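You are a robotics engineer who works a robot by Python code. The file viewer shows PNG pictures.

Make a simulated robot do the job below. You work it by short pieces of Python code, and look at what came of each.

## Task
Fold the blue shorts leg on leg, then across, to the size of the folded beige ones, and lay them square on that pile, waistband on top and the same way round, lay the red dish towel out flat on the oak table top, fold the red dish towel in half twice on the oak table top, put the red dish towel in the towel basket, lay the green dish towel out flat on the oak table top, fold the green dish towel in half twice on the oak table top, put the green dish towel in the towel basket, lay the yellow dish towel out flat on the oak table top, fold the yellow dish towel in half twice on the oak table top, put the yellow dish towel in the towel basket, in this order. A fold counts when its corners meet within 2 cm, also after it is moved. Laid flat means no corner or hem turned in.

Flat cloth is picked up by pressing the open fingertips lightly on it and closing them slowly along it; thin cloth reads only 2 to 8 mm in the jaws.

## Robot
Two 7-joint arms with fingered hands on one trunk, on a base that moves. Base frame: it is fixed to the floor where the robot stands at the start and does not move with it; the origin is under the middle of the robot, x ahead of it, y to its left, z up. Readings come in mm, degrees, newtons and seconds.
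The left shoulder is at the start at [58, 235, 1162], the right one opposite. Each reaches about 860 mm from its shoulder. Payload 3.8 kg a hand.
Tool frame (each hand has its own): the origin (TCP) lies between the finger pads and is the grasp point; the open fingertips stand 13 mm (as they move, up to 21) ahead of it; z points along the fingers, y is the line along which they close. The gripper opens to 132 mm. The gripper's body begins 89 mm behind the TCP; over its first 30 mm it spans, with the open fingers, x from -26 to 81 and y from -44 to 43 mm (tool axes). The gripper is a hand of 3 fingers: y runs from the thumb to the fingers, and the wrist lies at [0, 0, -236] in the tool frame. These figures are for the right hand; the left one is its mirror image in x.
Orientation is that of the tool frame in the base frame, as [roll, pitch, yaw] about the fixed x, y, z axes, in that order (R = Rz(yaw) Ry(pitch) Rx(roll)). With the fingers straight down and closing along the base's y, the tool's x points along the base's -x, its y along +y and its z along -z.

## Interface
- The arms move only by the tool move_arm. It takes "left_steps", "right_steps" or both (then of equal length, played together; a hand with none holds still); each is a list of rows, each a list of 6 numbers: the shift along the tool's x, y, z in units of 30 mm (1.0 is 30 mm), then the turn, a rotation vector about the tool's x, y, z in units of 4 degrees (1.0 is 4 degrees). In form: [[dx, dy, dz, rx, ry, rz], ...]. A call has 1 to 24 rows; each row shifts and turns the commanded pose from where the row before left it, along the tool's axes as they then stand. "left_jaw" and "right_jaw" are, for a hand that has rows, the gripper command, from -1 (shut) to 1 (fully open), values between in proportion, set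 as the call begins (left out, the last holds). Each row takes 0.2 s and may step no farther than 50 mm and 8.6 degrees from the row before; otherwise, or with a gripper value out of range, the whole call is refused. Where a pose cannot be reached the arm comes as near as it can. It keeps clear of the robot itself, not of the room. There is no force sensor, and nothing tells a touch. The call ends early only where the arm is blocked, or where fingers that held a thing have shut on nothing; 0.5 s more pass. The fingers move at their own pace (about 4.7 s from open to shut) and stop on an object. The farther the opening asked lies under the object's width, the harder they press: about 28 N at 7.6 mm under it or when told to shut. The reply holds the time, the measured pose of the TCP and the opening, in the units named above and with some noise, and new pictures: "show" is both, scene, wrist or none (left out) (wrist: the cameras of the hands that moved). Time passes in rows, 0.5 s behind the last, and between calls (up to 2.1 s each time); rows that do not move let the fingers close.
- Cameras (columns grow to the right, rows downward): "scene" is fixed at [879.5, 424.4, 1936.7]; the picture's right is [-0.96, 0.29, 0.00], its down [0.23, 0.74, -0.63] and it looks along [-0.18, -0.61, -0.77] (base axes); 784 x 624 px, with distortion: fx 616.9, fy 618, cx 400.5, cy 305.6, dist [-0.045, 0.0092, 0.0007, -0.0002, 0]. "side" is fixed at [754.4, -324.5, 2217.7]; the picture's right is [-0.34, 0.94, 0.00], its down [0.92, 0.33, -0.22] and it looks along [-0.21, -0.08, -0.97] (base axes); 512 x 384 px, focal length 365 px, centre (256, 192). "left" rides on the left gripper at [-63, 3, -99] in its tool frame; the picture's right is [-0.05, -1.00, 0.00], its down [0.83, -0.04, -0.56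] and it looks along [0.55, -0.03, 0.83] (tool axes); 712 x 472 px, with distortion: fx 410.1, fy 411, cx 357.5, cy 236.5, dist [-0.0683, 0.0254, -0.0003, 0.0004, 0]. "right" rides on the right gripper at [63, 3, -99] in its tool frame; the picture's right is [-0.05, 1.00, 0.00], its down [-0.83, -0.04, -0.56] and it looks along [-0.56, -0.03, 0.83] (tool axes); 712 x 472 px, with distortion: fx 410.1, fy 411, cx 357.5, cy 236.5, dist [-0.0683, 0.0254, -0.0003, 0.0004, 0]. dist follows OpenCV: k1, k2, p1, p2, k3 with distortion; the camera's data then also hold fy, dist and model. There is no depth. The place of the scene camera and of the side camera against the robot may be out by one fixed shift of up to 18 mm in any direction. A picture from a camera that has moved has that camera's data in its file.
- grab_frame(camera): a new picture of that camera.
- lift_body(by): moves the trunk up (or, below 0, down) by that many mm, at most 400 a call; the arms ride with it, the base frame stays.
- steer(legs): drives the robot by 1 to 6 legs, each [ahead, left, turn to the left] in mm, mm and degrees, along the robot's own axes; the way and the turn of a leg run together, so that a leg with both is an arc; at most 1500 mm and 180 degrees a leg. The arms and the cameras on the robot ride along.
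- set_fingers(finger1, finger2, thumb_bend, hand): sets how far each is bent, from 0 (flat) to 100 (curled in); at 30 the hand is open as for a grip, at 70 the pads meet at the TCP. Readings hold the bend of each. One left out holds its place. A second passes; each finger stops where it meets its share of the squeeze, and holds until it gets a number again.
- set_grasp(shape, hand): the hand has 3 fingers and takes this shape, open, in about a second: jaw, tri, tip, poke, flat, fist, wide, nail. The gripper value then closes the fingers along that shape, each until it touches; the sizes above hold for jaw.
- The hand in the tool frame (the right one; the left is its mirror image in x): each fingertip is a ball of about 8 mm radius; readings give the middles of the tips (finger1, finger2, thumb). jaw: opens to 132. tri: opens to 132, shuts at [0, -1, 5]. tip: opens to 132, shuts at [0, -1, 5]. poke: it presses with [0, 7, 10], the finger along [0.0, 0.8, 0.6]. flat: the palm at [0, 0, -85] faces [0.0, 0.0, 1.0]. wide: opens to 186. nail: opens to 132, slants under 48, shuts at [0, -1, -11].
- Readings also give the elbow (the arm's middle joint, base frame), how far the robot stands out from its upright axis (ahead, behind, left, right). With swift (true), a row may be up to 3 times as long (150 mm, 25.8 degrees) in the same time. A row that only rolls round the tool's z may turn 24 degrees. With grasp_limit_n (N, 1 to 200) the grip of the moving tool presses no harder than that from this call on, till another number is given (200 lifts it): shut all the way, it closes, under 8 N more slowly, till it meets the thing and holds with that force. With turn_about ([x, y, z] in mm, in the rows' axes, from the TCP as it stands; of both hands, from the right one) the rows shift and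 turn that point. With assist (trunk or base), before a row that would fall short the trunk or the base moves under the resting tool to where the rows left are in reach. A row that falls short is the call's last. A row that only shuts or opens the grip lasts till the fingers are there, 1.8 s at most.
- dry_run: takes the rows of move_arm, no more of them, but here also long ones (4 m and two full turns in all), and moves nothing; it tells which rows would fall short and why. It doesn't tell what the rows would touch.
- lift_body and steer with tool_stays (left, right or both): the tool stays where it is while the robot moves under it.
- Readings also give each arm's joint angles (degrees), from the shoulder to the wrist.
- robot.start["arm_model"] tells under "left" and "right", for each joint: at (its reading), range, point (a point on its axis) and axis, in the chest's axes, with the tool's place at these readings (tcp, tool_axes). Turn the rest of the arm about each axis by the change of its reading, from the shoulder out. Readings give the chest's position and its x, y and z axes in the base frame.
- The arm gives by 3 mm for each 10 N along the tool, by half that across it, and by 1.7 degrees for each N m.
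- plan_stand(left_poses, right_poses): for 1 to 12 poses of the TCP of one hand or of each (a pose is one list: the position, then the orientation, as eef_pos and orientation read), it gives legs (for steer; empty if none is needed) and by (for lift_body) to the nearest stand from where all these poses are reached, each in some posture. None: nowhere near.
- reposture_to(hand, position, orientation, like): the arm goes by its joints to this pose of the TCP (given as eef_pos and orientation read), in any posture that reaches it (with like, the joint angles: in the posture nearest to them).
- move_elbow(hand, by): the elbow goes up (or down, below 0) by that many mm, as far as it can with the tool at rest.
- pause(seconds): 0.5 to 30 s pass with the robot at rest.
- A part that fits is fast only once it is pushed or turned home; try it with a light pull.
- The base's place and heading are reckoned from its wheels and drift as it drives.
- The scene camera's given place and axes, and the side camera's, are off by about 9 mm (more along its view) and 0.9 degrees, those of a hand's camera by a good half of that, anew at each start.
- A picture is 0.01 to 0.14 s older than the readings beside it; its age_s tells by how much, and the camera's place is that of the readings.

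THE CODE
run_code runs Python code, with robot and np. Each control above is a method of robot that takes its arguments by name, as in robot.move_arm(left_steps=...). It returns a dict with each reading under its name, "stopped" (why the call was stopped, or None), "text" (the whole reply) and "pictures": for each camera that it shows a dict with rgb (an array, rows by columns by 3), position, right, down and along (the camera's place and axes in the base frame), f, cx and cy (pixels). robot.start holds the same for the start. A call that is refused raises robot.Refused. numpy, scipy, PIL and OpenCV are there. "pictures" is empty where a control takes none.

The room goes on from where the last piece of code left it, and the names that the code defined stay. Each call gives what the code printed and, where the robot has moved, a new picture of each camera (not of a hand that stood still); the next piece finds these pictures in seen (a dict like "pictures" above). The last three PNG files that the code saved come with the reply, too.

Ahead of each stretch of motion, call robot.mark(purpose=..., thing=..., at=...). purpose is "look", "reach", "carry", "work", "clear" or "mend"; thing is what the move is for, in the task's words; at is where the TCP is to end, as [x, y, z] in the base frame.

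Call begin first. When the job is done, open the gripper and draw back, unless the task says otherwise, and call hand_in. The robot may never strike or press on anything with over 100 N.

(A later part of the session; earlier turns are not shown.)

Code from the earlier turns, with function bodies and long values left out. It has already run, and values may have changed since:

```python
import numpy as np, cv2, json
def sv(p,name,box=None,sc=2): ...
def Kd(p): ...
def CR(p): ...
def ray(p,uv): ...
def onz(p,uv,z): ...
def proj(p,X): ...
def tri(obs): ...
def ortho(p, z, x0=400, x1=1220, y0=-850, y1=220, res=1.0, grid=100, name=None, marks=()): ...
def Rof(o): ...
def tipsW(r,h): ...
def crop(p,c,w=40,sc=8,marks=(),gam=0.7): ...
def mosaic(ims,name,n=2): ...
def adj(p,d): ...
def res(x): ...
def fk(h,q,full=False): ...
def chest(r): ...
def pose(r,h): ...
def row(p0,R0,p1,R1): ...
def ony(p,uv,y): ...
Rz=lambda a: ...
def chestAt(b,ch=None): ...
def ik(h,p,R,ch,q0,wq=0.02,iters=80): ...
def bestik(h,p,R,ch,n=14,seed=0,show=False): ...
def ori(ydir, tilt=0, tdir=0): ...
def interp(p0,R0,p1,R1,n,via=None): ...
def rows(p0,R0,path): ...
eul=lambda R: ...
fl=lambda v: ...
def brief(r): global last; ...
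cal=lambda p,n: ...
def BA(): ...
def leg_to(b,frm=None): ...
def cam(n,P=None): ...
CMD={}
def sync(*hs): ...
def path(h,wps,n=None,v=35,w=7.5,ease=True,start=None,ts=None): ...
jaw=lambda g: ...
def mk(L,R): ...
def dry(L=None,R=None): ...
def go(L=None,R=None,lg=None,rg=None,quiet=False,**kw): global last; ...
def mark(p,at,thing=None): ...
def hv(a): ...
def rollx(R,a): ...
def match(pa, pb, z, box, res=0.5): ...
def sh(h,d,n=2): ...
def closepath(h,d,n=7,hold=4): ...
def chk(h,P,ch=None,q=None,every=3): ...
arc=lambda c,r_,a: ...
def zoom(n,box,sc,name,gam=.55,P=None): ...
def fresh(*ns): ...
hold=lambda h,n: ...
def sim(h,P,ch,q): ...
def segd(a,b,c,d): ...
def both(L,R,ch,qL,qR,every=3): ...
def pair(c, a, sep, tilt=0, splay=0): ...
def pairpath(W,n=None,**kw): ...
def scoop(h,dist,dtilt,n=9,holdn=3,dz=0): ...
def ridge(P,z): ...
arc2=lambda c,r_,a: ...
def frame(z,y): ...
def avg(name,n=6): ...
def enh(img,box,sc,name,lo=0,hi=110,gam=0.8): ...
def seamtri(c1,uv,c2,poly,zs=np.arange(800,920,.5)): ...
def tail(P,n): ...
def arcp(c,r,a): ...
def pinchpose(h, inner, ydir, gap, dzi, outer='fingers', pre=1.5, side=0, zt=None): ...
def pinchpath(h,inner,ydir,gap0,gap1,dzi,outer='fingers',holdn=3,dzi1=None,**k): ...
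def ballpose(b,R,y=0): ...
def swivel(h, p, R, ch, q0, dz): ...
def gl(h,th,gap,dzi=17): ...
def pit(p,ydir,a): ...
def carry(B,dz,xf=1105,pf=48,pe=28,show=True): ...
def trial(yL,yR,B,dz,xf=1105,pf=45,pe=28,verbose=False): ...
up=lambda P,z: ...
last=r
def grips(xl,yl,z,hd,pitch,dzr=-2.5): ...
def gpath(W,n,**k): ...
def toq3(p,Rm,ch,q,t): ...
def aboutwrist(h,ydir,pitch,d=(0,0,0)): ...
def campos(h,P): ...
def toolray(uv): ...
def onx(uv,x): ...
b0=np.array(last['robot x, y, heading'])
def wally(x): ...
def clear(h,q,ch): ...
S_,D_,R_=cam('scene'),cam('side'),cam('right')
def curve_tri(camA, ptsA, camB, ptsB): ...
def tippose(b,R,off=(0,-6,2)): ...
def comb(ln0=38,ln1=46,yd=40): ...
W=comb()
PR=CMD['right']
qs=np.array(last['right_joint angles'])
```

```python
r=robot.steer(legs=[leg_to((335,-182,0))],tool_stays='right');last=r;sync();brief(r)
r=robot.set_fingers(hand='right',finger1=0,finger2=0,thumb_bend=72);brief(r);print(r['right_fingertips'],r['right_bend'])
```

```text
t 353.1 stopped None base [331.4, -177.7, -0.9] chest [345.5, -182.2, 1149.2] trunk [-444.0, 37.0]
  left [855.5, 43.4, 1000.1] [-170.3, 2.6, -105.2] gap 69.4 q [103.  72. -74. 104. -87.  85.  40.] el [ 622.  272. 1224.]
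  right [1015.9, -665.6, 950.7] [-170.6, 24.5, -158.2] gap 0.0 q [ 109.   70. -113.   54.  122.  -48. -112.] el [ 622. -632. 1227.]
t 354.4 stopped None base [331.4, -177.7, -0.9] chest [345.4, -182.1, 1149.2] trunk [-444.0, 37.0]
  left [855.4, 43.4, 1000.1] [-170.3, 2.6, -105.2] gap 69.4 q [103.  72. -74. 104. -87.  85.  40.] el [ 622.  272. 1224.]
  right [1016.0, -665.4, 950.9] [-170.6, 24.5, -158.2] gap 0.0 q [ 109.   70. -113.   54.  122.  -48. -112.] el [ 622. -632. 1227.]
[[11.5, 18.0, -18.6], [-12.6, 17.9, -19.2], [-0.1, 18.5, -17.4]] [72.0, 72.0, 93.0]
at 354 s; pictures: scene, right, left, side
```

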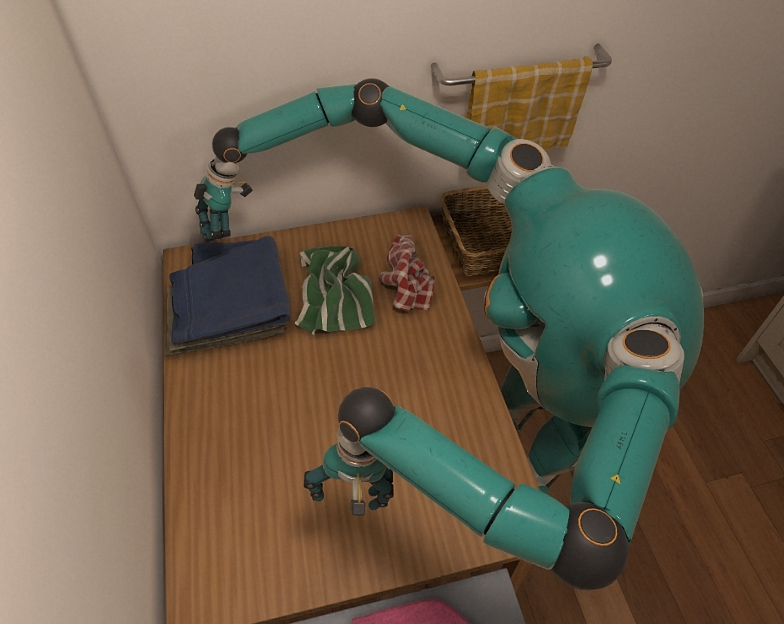

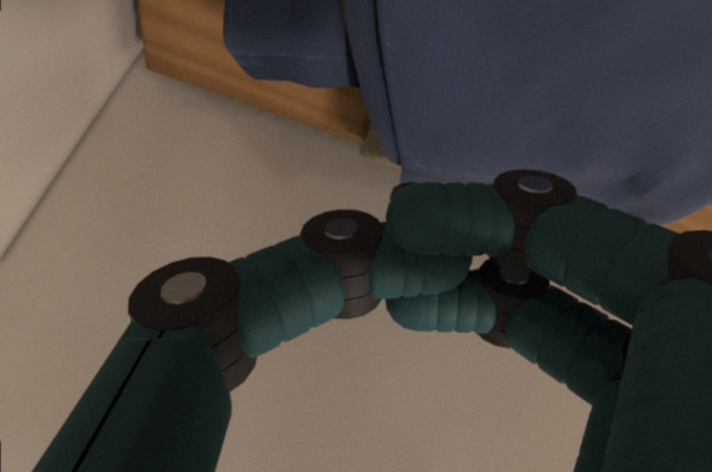

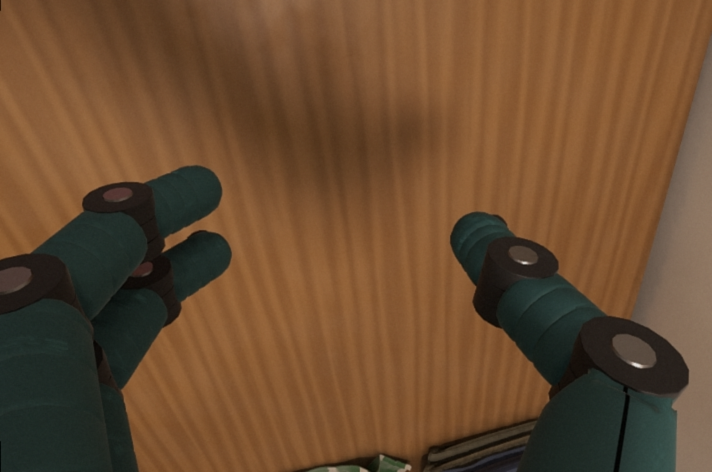

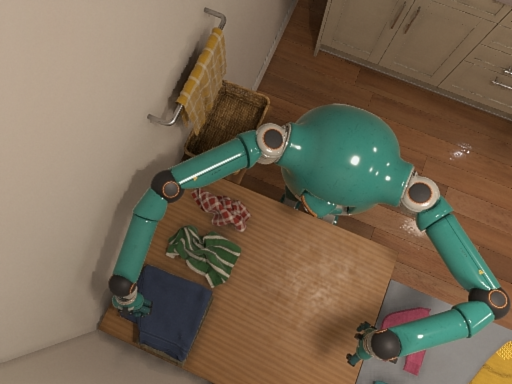

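```python
r=robot.set_grasp(shape='wide',hand='right');brief(r);print(r['right_fingertips'],r['right_bend'])
```

```text
t 355.3 stopped None base [331.4, -177.7, -0.9] chest [345.4, -182.1, 1149.2] trunk [-444.0, 37.0]
  left [855.4, 43.5, 1000.1] [-170.3, 2.6, -105.2] gap 69.4 q [103.  72. -74. 104. -87.  85.  40.] el [ 622.  272. 1224.]
  right [1015.9, -665.5, 950.9] [-170.6, 24.5, -158.2] gap 186.0 q [ 109.   70. -113.   54.  122.  -48. -112.] el [ 622. -632. 1227.]
[[11.9, 101.1, -11.0], [-11.9, 100.2, -10.9], [-0.2, -98.4, -11.5]] [3.0, 4.0, 0.0]
at 355 s; pictures: scene, right, side
```

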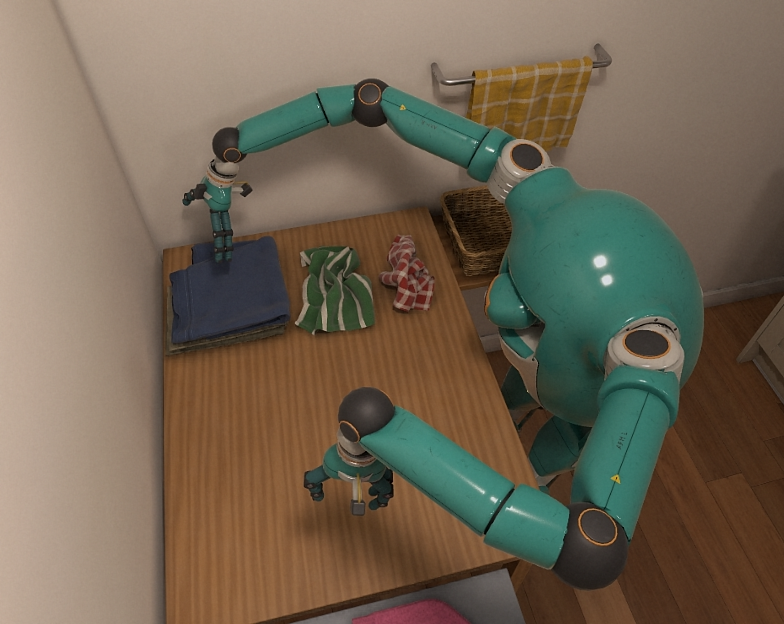

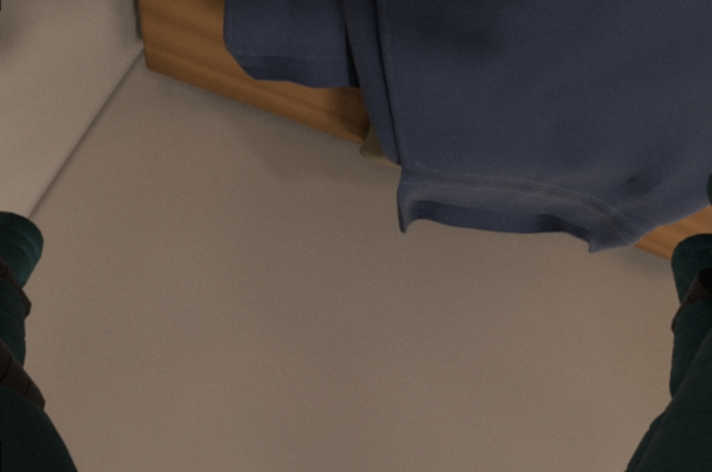

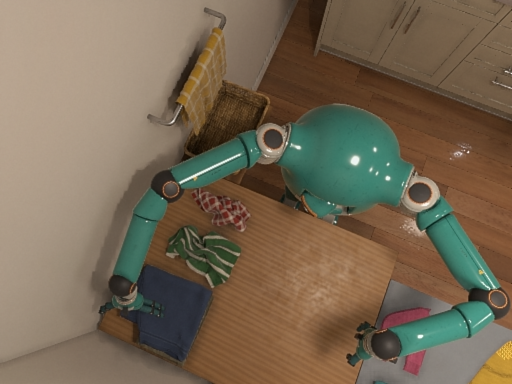

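```python
fresh('right');R_=cam('right')
print('table corner',onz(R_,(146,68),801),'beige',onz(R_,(360,153),822),'leg edge',onz(R_,(225,30),857),onz(R_,(226,50),850), 'wall corner',onz(R_,(143,48),801))
r=robot.set_fingers(hand='right',thumb_bend=72);brief(r);print(r['right_fingertips'],r['right_bend'])
```

```text
table corner [1131.  -800.5  801. ] beige [1128.7 -648.7  822. ] leg edge [1040.8 -729.   857. ] [1056.7 -730.8  850. ] wall corner [1115.  -799.8  801. ]
t 356.4 stopped None base [331.4, -177.7, -0.9] chest [345.4, -182.1, 1149.2] trunk [-444.0, 37.0]
  left [855.4, 43.4, 1000.1] [-170.3, 2.6, -105.2] gap 69.4 q [103.  72. -74. 104. -87.  85.  40.] el [ 622.  272. 1224.]
  right [1015.9, -665.5, 950.8] [-170.6, 24.5, -158.2] gap 127.5 q [ 109.   70. -113.   54.  122.  -48. -112.] el [ 622. -632. 1227.]
[[12.0, 101.1, -11.5], [-11.6, 101.3, -12.4], [-0.4, -37.4, 14.4]] [3.0, 2.0, 19.0]
at 356 s; pictures: scene, right, side
```

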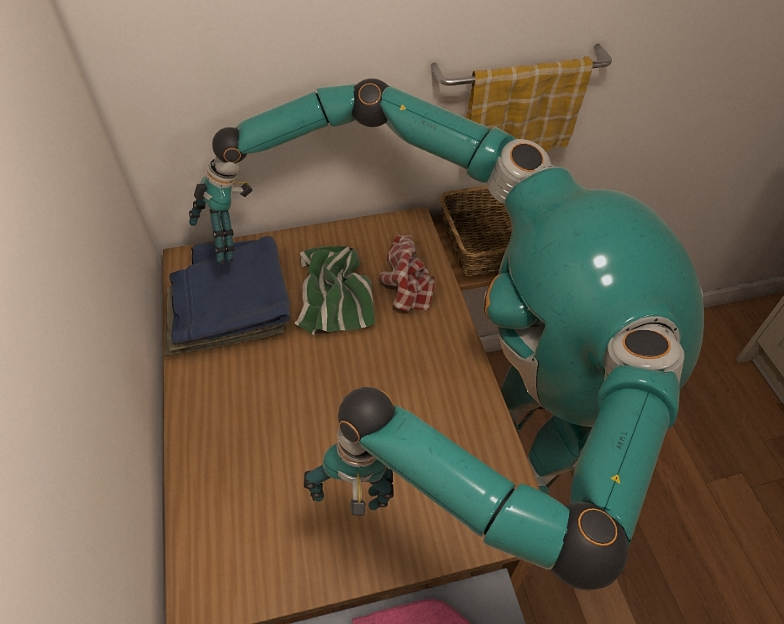

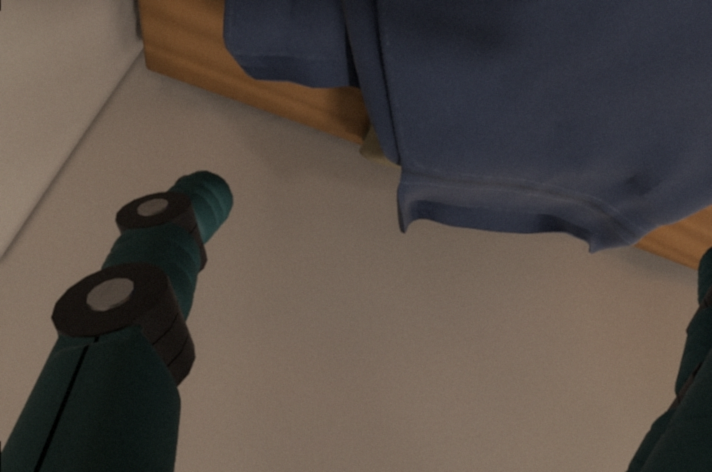

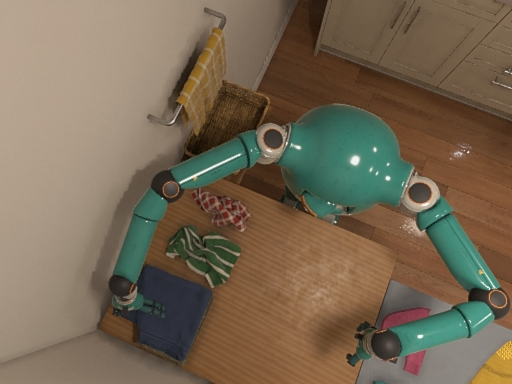

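```python
Rc=ori(40,38,-3)
P0=tippose((985,-722,905),Rc)
R=path('right',[P0],n=12)
o=sim('right',R,chest(last),np.array(last['right_joint angles']));print([clear('right',a[1],chest(last)) for a in o[::3]],o[-1][1].round())
if dry(None,R):
    r=go(None,R);print(r['right_fingertips'],r['right_bend'],tipsW(r,'right').round(),clear('right',np.array(r['right_joint angles']),chest(r)))
```

```text
[(123, 102, 89), (107, 86, 71), (93, 74, 57), (84, 67, 47)] [ 110.   79. -127.   69.  126.  -21.  -45.]
every row is in reach
t 359.2 stopped None base [331.4, -177.7, -0.9] chest [345.3, -182.1, 1149.4] trunk [-444.0, 37.0]
  left [855.4, 43.5, 1000.1] [-170.3, 2.6, -105.2] gap 69.4 q [103.  72. -74. 104. -87.  85.  40.] el [ 622.  272. 1225.]
  right [987.4, -718.6, 909.5] [150.2, 24.9, 123.0] gap 120.1 q [ 109.   80. -125.   69.  123.  -22.  -42.] el [ 578. -671. 1230.]
  err right [-0.  -0.6  0.2] [-0.  -0.1 -0.3] gap 120.1 tipz [959.1 969.8 884.7]
[[12.0, 101.1, -11.5], [-11.6, 101.3, -12.4], [-0.7, -30.7, 14.3]] [3.0, 2.0, 24.0] [[1036. -644.  959.]
 [1048. -661.  970.]
 [ 978. -740.  885.]] (80, 64, 45)
at 359 s; pictures: scene, right, side
```

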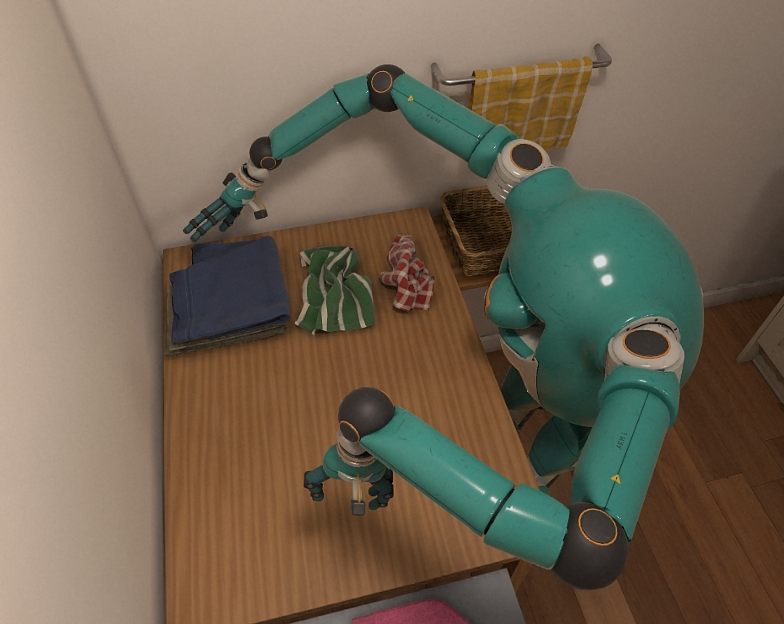

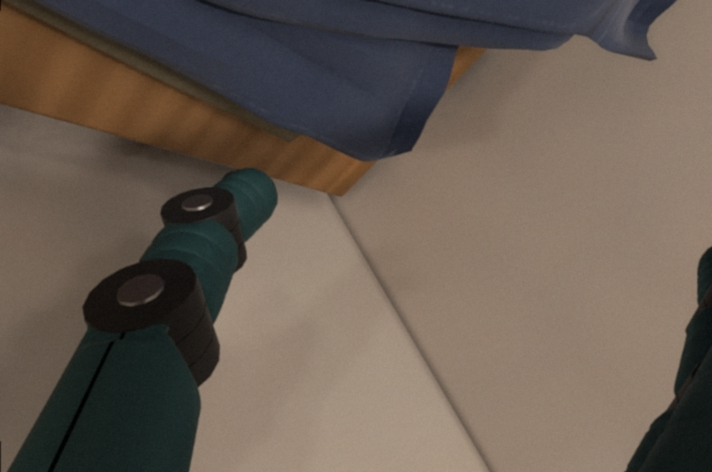

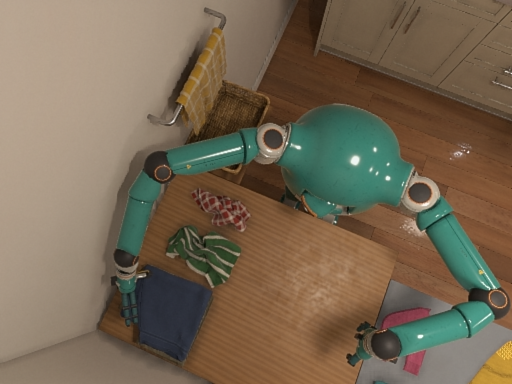

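```python
r=robot.set_fingers(hand='right',thumb_bend=72);brief(r);print(r['right_fingertips'],r['right_bend'],tipsW(r,'right').round())
```

```text
t 360.5 stopped None base [331.4, -177.7, -0.9] chest [345.3, -182.1, 1149.4] trunk [-444.0, 37.0]
  left [855.4, 43.4, 1000.1] [-170.3, 2.6, -105.2] gap 69.4 q [103.  72. -74. 104. -87.  85.  40.] el [ 622.  272. 1225.]
  right [987.5, -718.4, 909.6] [150.3, 24.9, 123.2] gap 111.5 q [ 109.   80. -125.   69.  123.  -22.  -43.] el [ 578. -671. 1230.]
[[12.0, 101.1, -11.5], [-11.6, 101.3, -12.4], [0.0, -22.8, 11.6]] [3.0, 2.0, 32.0] [[1036. -643.  959.]
 [1048. -661.  970.]
 [ 981. -734.  890.]]
at 360 s; pictures: scene, right, side
```

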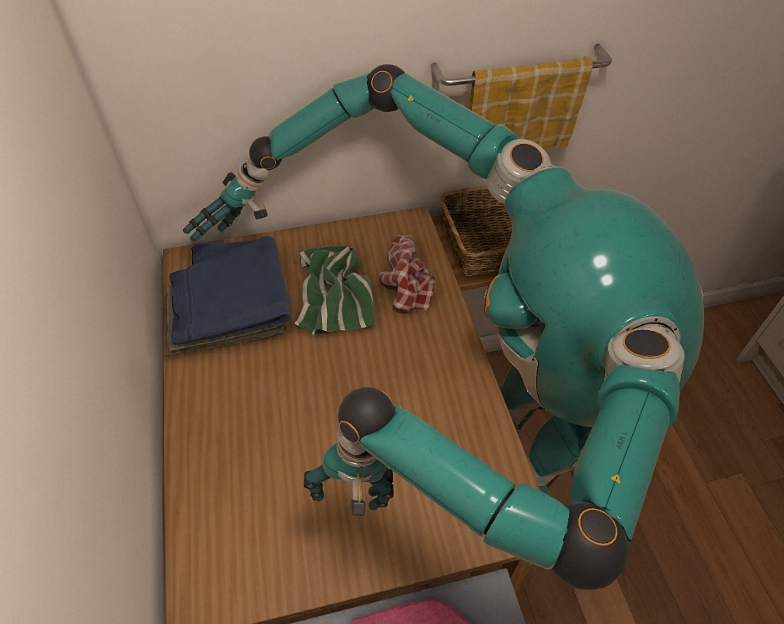

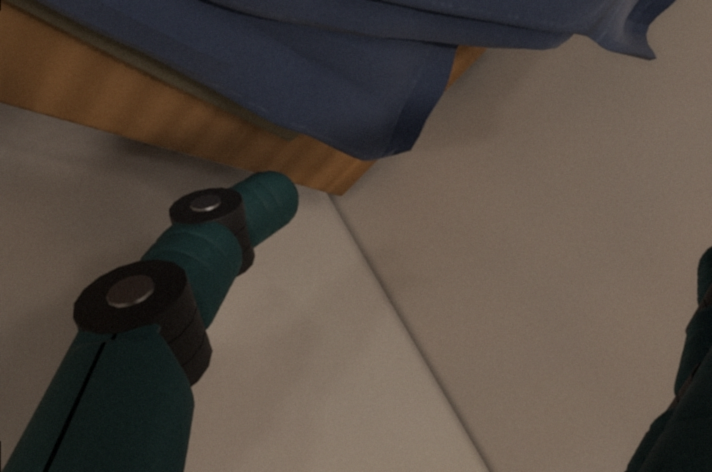

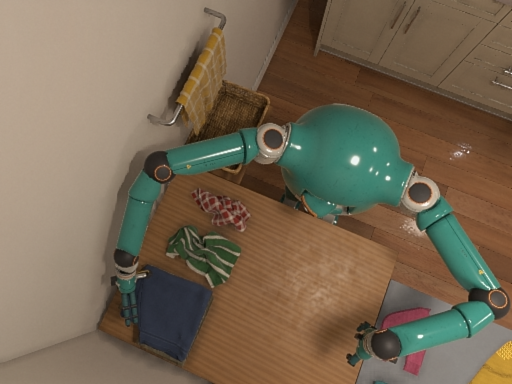

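```python
fresh('right')
print('DIP',onx((205,203),10),'PIP',onx((130,290),11))
OFF=np.array(last['right_fingertips'][2])
Rc=ori(52,38,-3)
W=[tippose((980,-746,860),Rc,OFF),tippose((980,-746,826),Rc,OFF)]
for w in W: print(w[0].round(),[(w[0]+w[1]@np.array(v)).round() for v in([12,101,-12],[-12,101,-12],[0,-35,-8],[0,-44,-42],[0,-46,-100],[63,3,-99],[0,0,-236])])
R=path('right',W,n=5)
o=sim('right',R,chest(last),np.array(last['right_joint angles']));print([clear('right',a[1],chest(last)) for a in o],o[-1][1].round())
```

```text
DIP [ 10. -36.  -5.] PIP [ 11. -38. -40.]
[ 984. -728.  877.] [array([1019., -640.,  916.]), array([1034., -654.,  928.]), array([ 962., -755.,  871.]), array([ 937., -761.,  895.]), array([ 900., -761.,  940.]), array([ 886., -684.,  924.]), array([ 839., -720., 1063.])]
[ 984. -728.  843.] [array([1019., -640.,  882.]), array([1034., -654.,  894.]), array([ 962., -755.,  837.]), array([ 937., -761.,  861.]), array([ 900., -761.,  906.]), array([ 886., -684.,  890.]), array([ 839., -720., 1029.])]
[(78, 62, 42), (76, 60, 37), (77, 60, 35), (82, 62, 35), (85, 63, 35)] [  95.   77. -117.   64.  126.  -18.  -61.]
at 360 s; pictures: none, as the robot has not moved
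```

```python
r=go(None,R);print(tipsW(r,'right').round())
fresh('right');zoom('right',(0,0,712,472),1.3,'a.png')
R=path('right',[tippose((1008,-711,826),Rc,OFF)],n=4,ease=False)
R2=path('right',[tippose((1074,-705,826),ori(50,42,-3),OFF)],n=6,start=R[-1]);dry(None,R+R2)
```

```text
t 362.0 stopped None base [331.4, -177.7, -0.9] chest [345.3, -182.1, 1149.4] trunk [-444.0, 37.0]
  left [855.4, 43.4, 1000.3] [-170.3, 2.6, -105.2] gap 69.4 q [103.  72. -74. 104. -87.  85.  40.] el [ 622.  272. 1225.]
  right [983.9, -728.1, 843.0] [156.1, 30.3, 135.5] gap 90.1 q [  94.   77. -115.   64.  124.  -18.  -60.] el [ 586. -673. 1182.]
  err right [-0.2 -0.6 -0.2] [-0.2  0.1  0. ] gap 90.1 tipz [881.4 894.1 843.1]
[[1020. -640.  881.]
 [1034. -654.  894.]
 [ 982. -730.  843.]]
every row is in reach
at 363 s; pictures: scene, right, side, a.png
```

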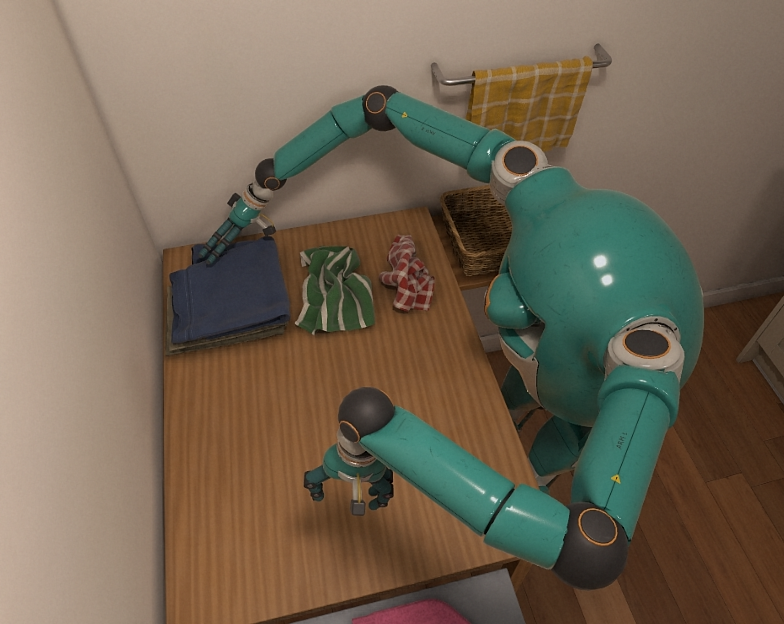

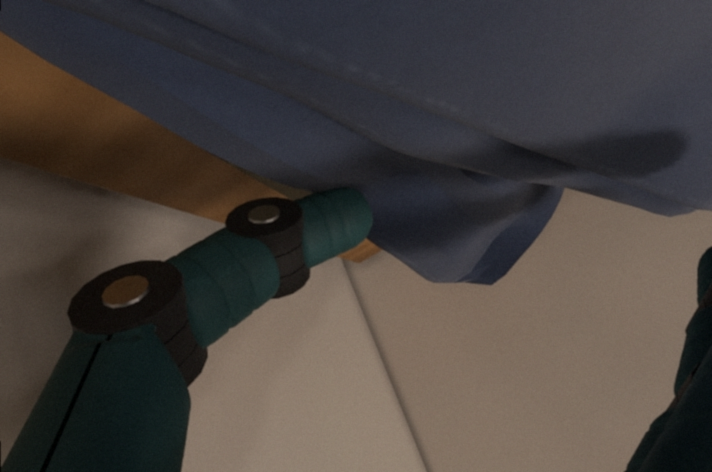

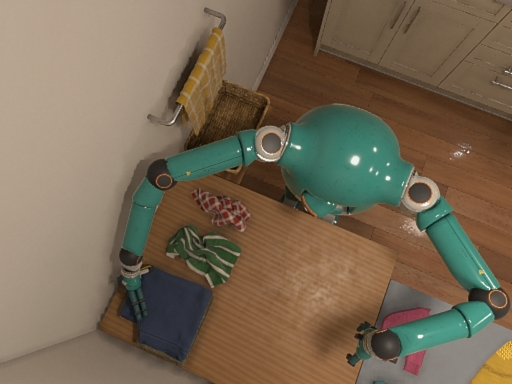

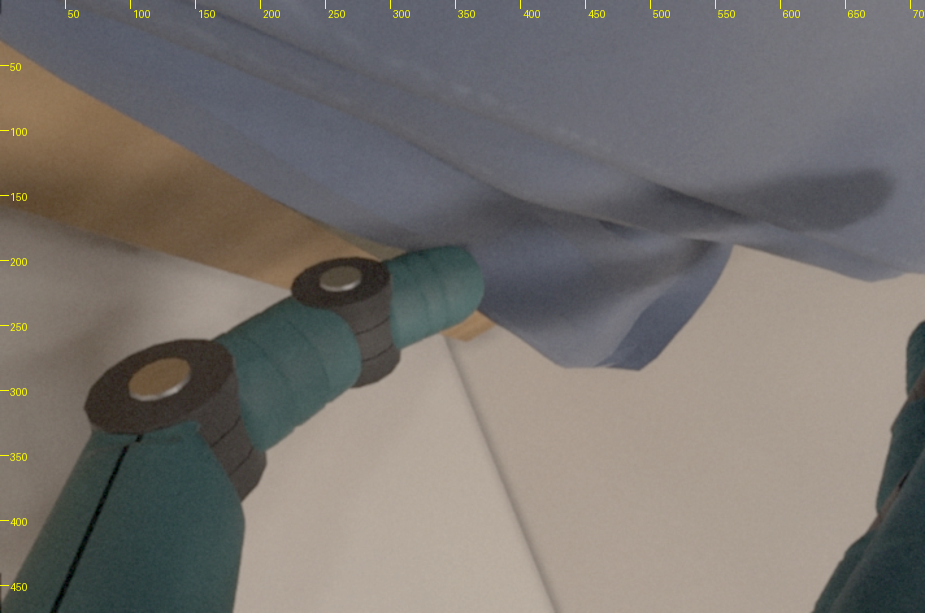

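```python
OFF=np.array(last['right_fingertips'][2]);print(OFF)
Rc=ori(40,38,-3)
W=[tippose((982,-745,843),ori(46,38,-3),OFF),tippose((984,-747,826),Rc,OFF)]
for w in W[1:]: print(w[0].round(),[(w[0]+w[1]@np.array(v)).round() for v in([12,101,-12],[-12,101,-12],[0,-20,-14],[0,-42,-42],[0,-46,-100],[63,3,-99],[0,0,-236])])
R=path('right',W,n=4,ease=False)
o=sim('right',R,chest(last),np.array(last['right_joint angles']));print([clear('right',a[1],chest(last)) for a in o],o[-1][1].round())
r=go(None,R);print(tipsW(r,'right').round(),r['right_fingertips'])
enh(avg('right',4),(100,60,620,340),2.1,'a.png',0,100)
```

```text
[-0.1 -3.  -1.4]
[ 987. -745.  826.] [array([1035., -670.,  876.]), array([1047., -688.,  886.]), array([ 966., -758.,  828.]), array([ 935., -771.,  840.]), array([ 897., -772.,  884.]), array([ 896., -692.,  879.]), array([ 842., -737., 1012.])]
[(82, 60, 25), (82, 60, 20), (85, 61, 18), (90, 64, 18)] [  88.   75. -110.   57.  132.  -20.  -58.]
t 364.4 stopped None base [331.4, -177.7, -0.9] chest [345.1, -182.1, 1149.4] trunk [-444.0, 37.0]
  left [855.3, 43.5, 1000.2] [-170.3, 2.6, -105.2] gap 69.4 q [103.  72. -74. 104. -87.  85.  40.] el [ 622.  272. 1225.]
  right [986.0, -745.8, 826.9] [150.3, 25.0, 123.3] gap 89.3 q [  88.   75. -109.   57.  131.  -20.  -57.] el [ 589. -673. 1160.]
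  err right [-0.6 -0.8  0.7] [-0.2 -0.1 -0. ] gap 89.3 tipz [876.3 887.1 826.2]
[[1035. -670.  876.]
 [1046. -688.  887.]
 [ 985. -747.  826.]] [[12.0, 101.1, -11.5], [-11.6, 101.3, -12.4], [0.0, -1.8, -0.2]]
at 365 s; pictures: scene, right, side, a.png
```

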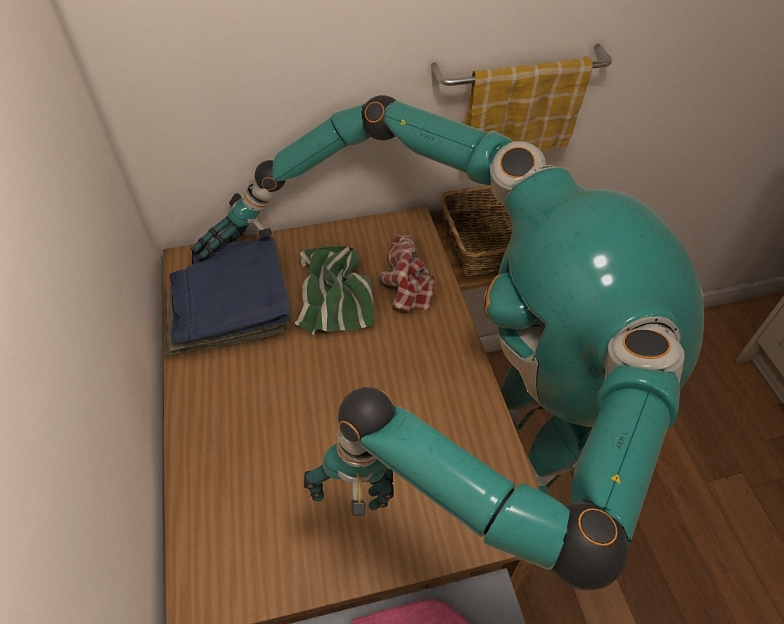

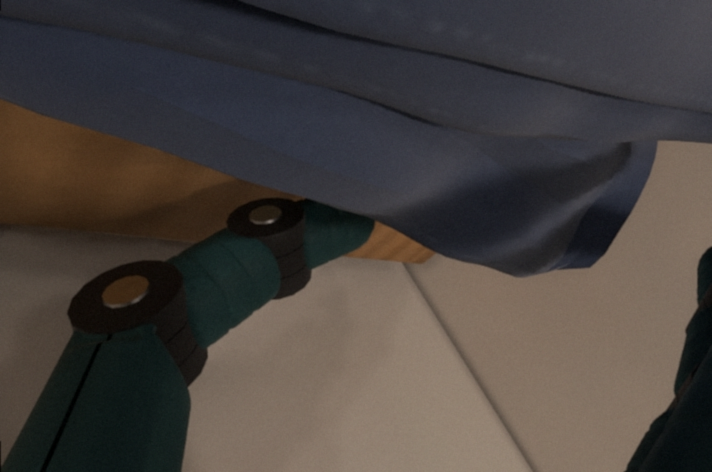

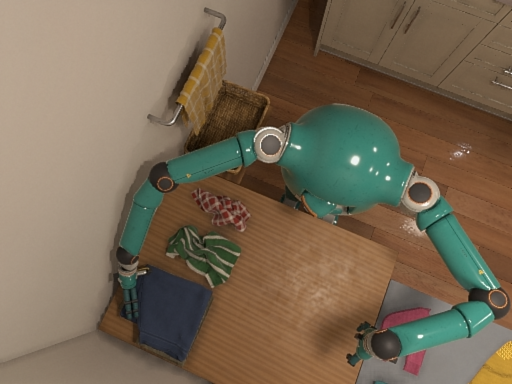

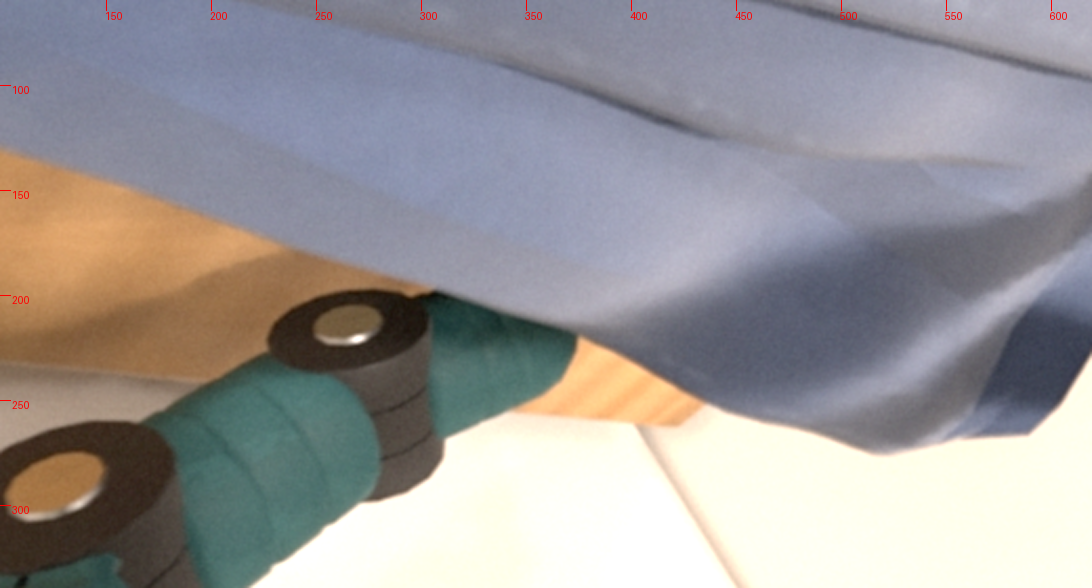

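```python
OFF=np.array([0,-2,0.])
R=path('right',[tippose((1010,-712,827),Rc,OFF)],n=4,ease=False)
r=go(None,R);print(tipsW(r,'right').round(),r['right_fingertips'])
enh(avg('scene',4),(160,215,290,300),8,'a.png',10,150)
enh(avg('side',4),(105,265,185,355),10,'b.png',10,150)
```

```text
t 365.8 stopped None base [331.4, -177.7, -0.9] chest [344.7, -182.6, 1149.7] trunk [-444.0, 37.0]
  left [855.2, 43.3, 1000.0] [-170.3, 2.6, -105.2] gap 69.4 q [103.  72. -74. 104. -87.  85.  40.] el [ 622.  272. 1225.]
  right [1010.6, -712.5, 828.9] [150.4, 25.1, 123.4] gap 90.9 q [  93.   70. -116.   56.  130.  -18.  -51.] el [ 612. -652. 1165.]
  err right [-0.6 -1.8  1. ] [-0.3 -0.   0. ] gap 90.9 tipz [878.1 888.9 827.9]
[[1059. -637.  878.]
 [1071. -655.  889.]
 [1009. -715.  828.]] [[12.0, 101.1, -11.5], [-11.6, 101.3, -12.4], [-0.6, -2.9, -0.1]]
at 366 s; pictures: scene, right, side, a.png, b.png
```

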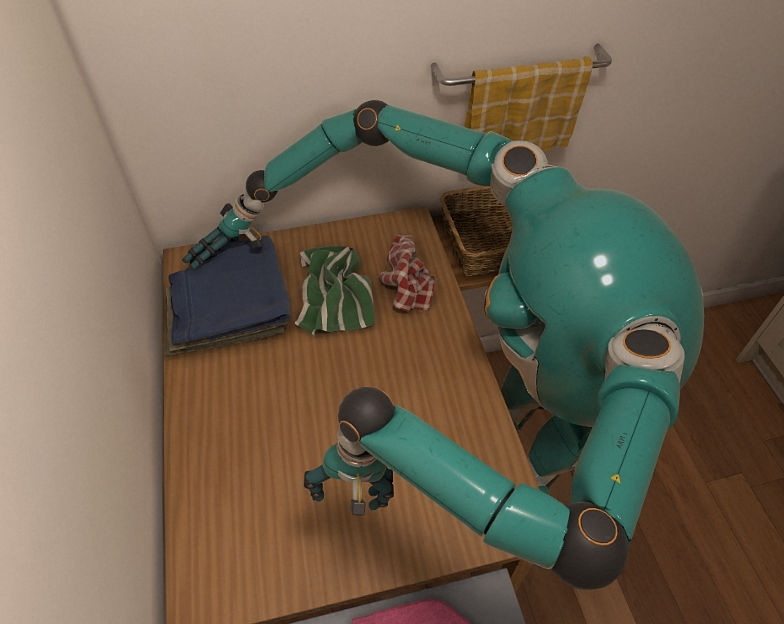

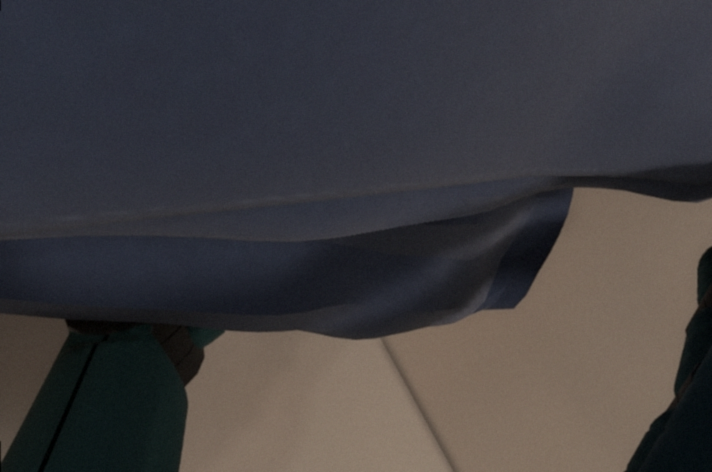

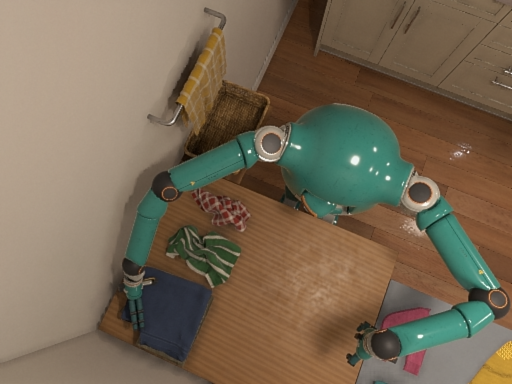

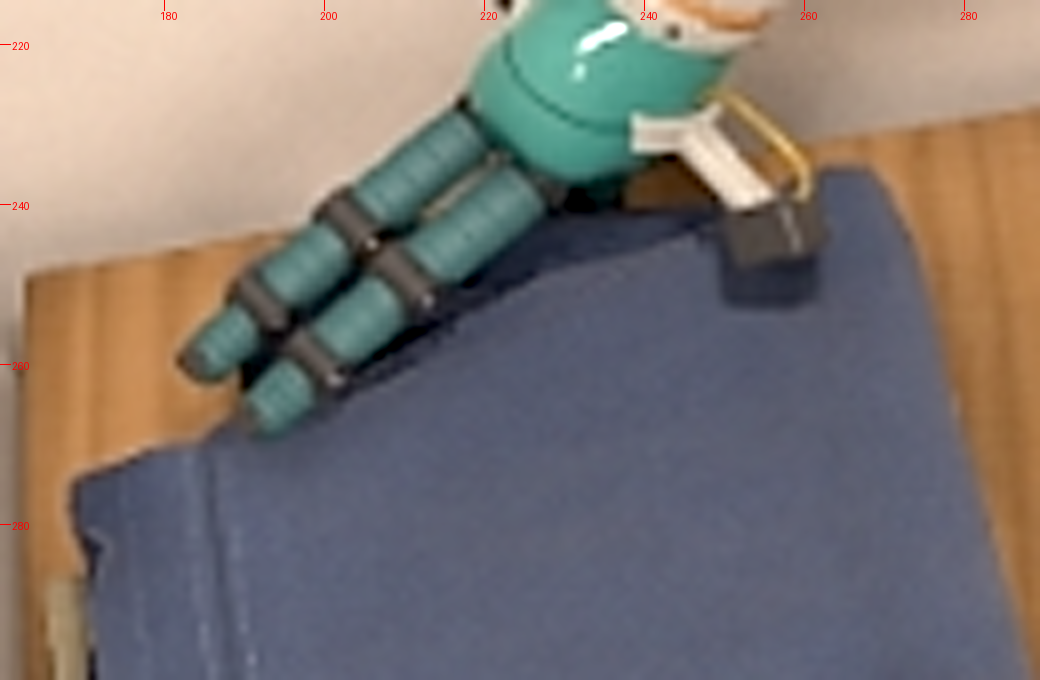

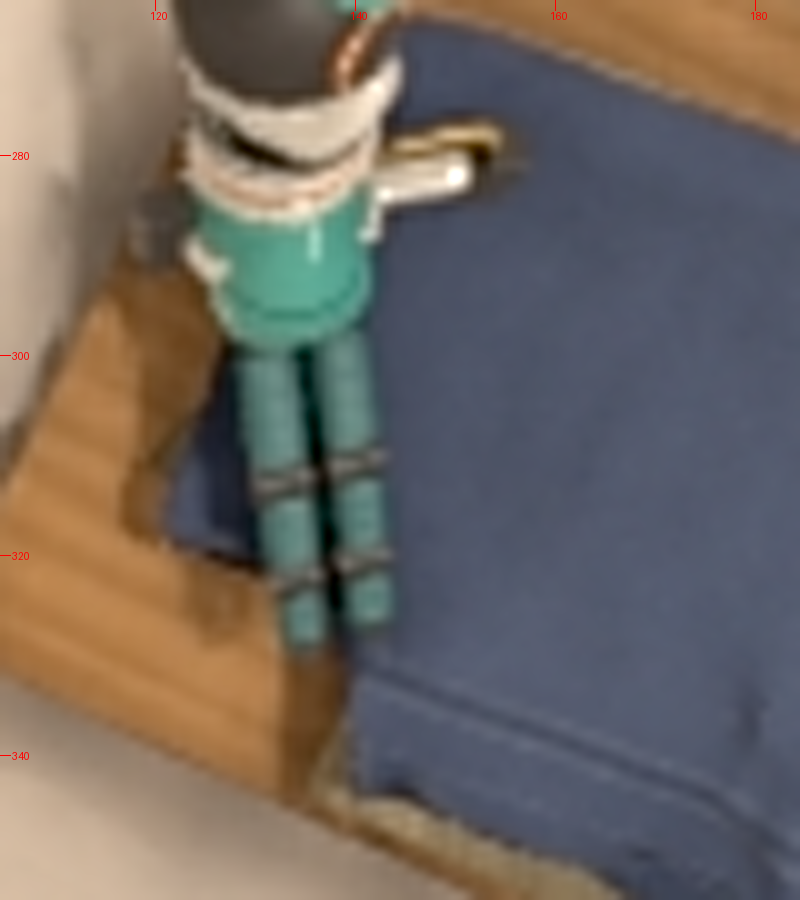

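```python
R=path('right',[tippose((1020,-710,830),Rc,OFF),tippose((1048,-708,830),ori(40,39,-3),OFF)],n=4,ease=False)
r=go(None,R);print(tipsW(r,'right').round(),r['right_fingertips'])
enh(avg('scene',4),(150,215,290,360),7,'a.png',10,150)
enh(avg('side',4),(105,265,215,375),9,'b.png',10,150)
```

```text
t 367.2 stopped None base [331.4, -177.7, -0.9] chest [344.7, -182.5, 1149.7] trunk [-444.0, 37.0]
  left [855.2, 43.5, 1000.4] [-170.3, 2.6, -105.2] gap 69.4 q [103.  72. -74. 104. -87.  85.  40.] el [ 622.  272. 1225.]
  right [1048.5, -706.7, 831.0] [149.2, 25.3, 123.1] gap 90.9 q [  88.   62. -106.   41.  134.  -26.  -59.] el [ 635. -626. 1131.]
  err right [-0.7 -0.   0.1] [ 0.2 -0.1  0.2] gap 90.9 tipz [881.6 892.5 830. ]
[[1096. -631.  882.]
 [1107. -649.  892.]
 [1047. -709.  830.]] [[12.0, 101.1, -11.5], [-11.6, 101.3, -12.4], [-0.6, -2.9, -0.1]]
at 367 s; pictures: scene, right, side, a.png, b.png
```

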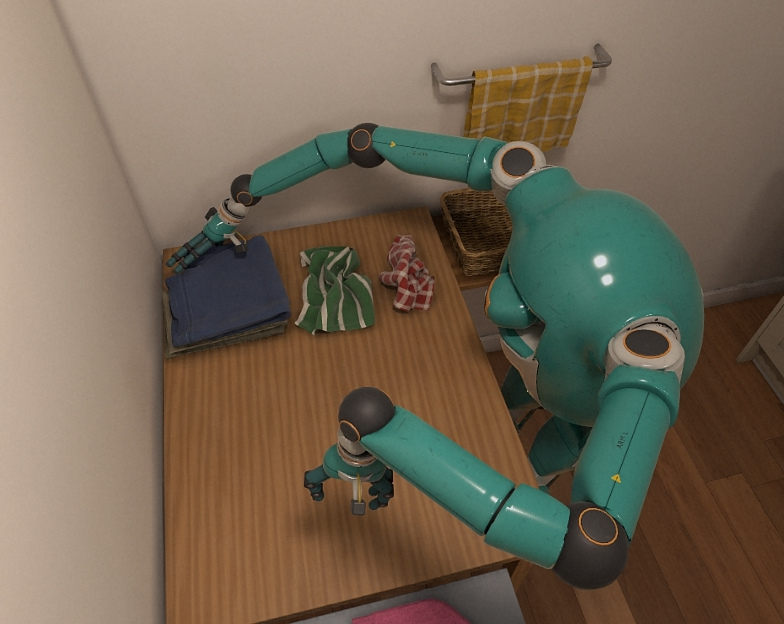

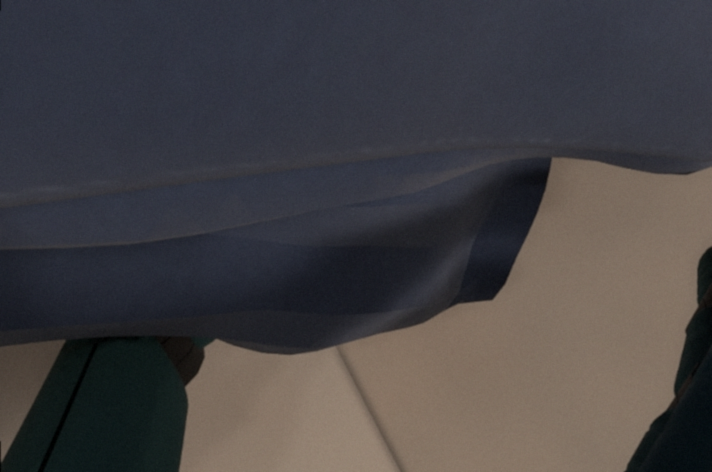

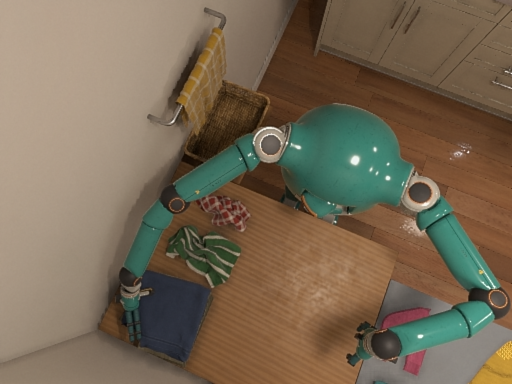

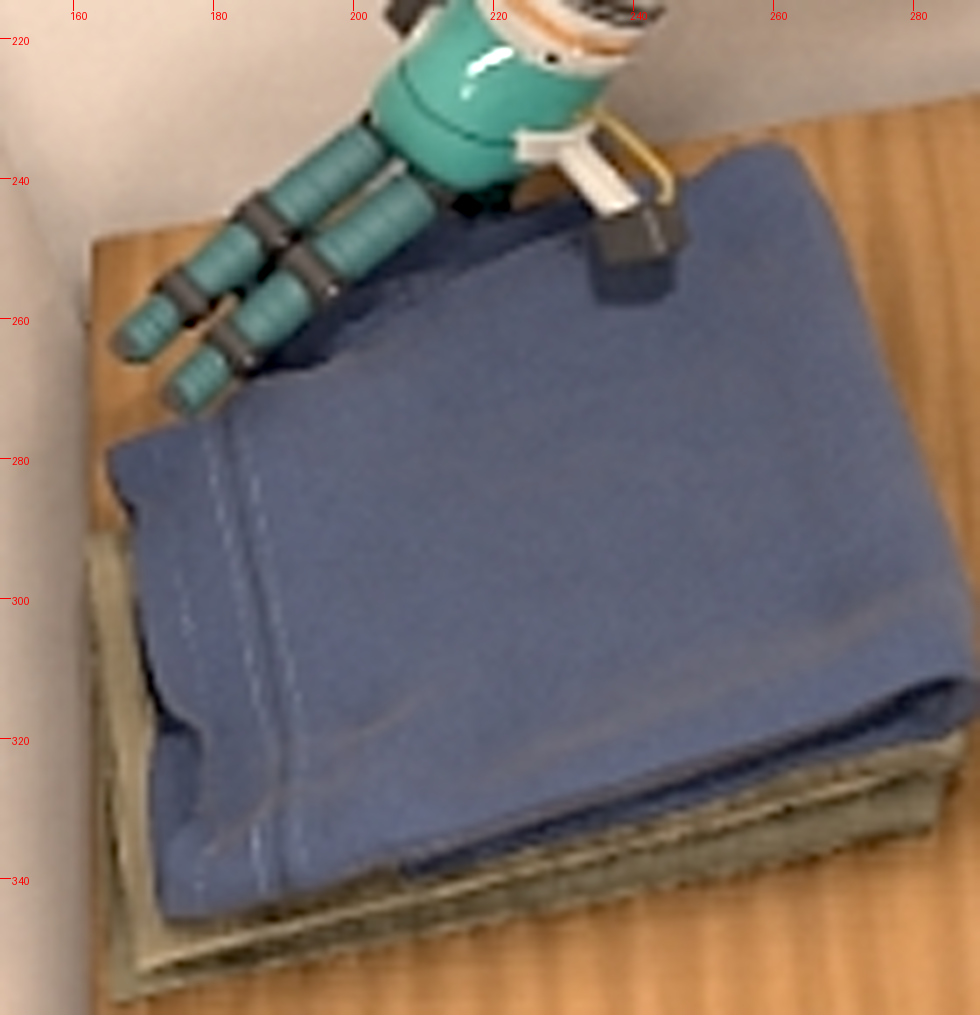

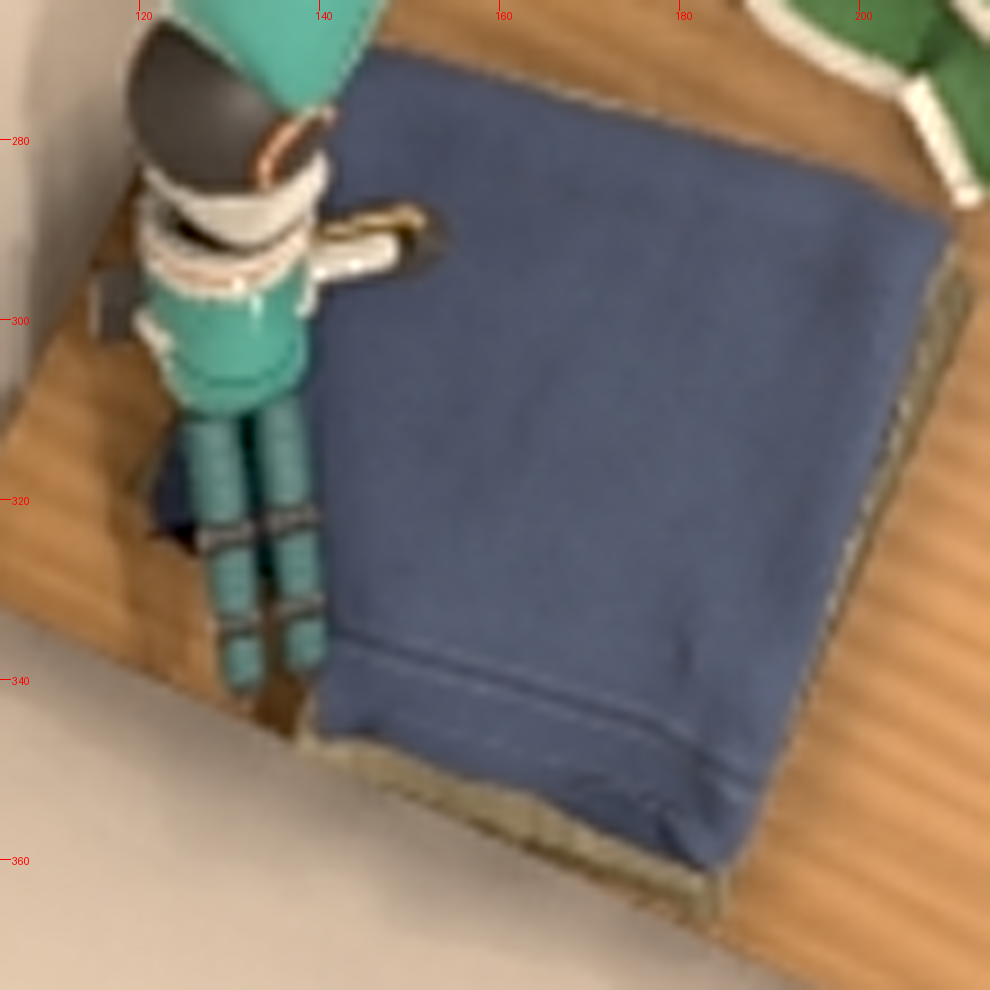

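```python
R=path('right',[tippose((1040,-710,848),ori(42,38,-3),OFF),tippose((1036,-708,872),ori(46,38,-3),OFF)],n=5)
r=go(None,R);print(tipsW(r,'right').round(),r['right_fingertips'])
enh(avg('scene',4),(150,205,290,360),7,'a.png',10,150)
enh(avg('side',4),(105,265,215,375),9,'b.png',10,150)
```

```text
t 368.8 stopped None base [331.4, -177.7, -0.9] chest [345.1, -182.6, 1149.5] trunk [-444.0, 37.0]
  left [855.4, 43.4, 1000.1] [-170.3, 2.6, -105.2] gap 69.4 q [103.  72. -74. 104. -87.  85.  40.] el [ 622.  272. 1225.]
  right [1036.6, -707.5, 872.1] [153.0, 27.6, 129.3] gap 90.5 q [  96.   68. -113.   51.  130.  -26.  -58.] el [ 622. -641. 1175.]
  err right [-0.5 -1.  -0.7] [-0.   0.2  0. ] gap 90.5 tipz [916.3 928.  871.3]
[[1079. -625.  916.]
 [1092. -641.  928.]
 [1035. -710.  871.]] [[12.0, 101.1, -11.5], [-11.6, 101.3, -12.4], [-0.6, -2.9, -0.1]]
at 369 s; pictures: scene, right, side, a.png, b.png
```

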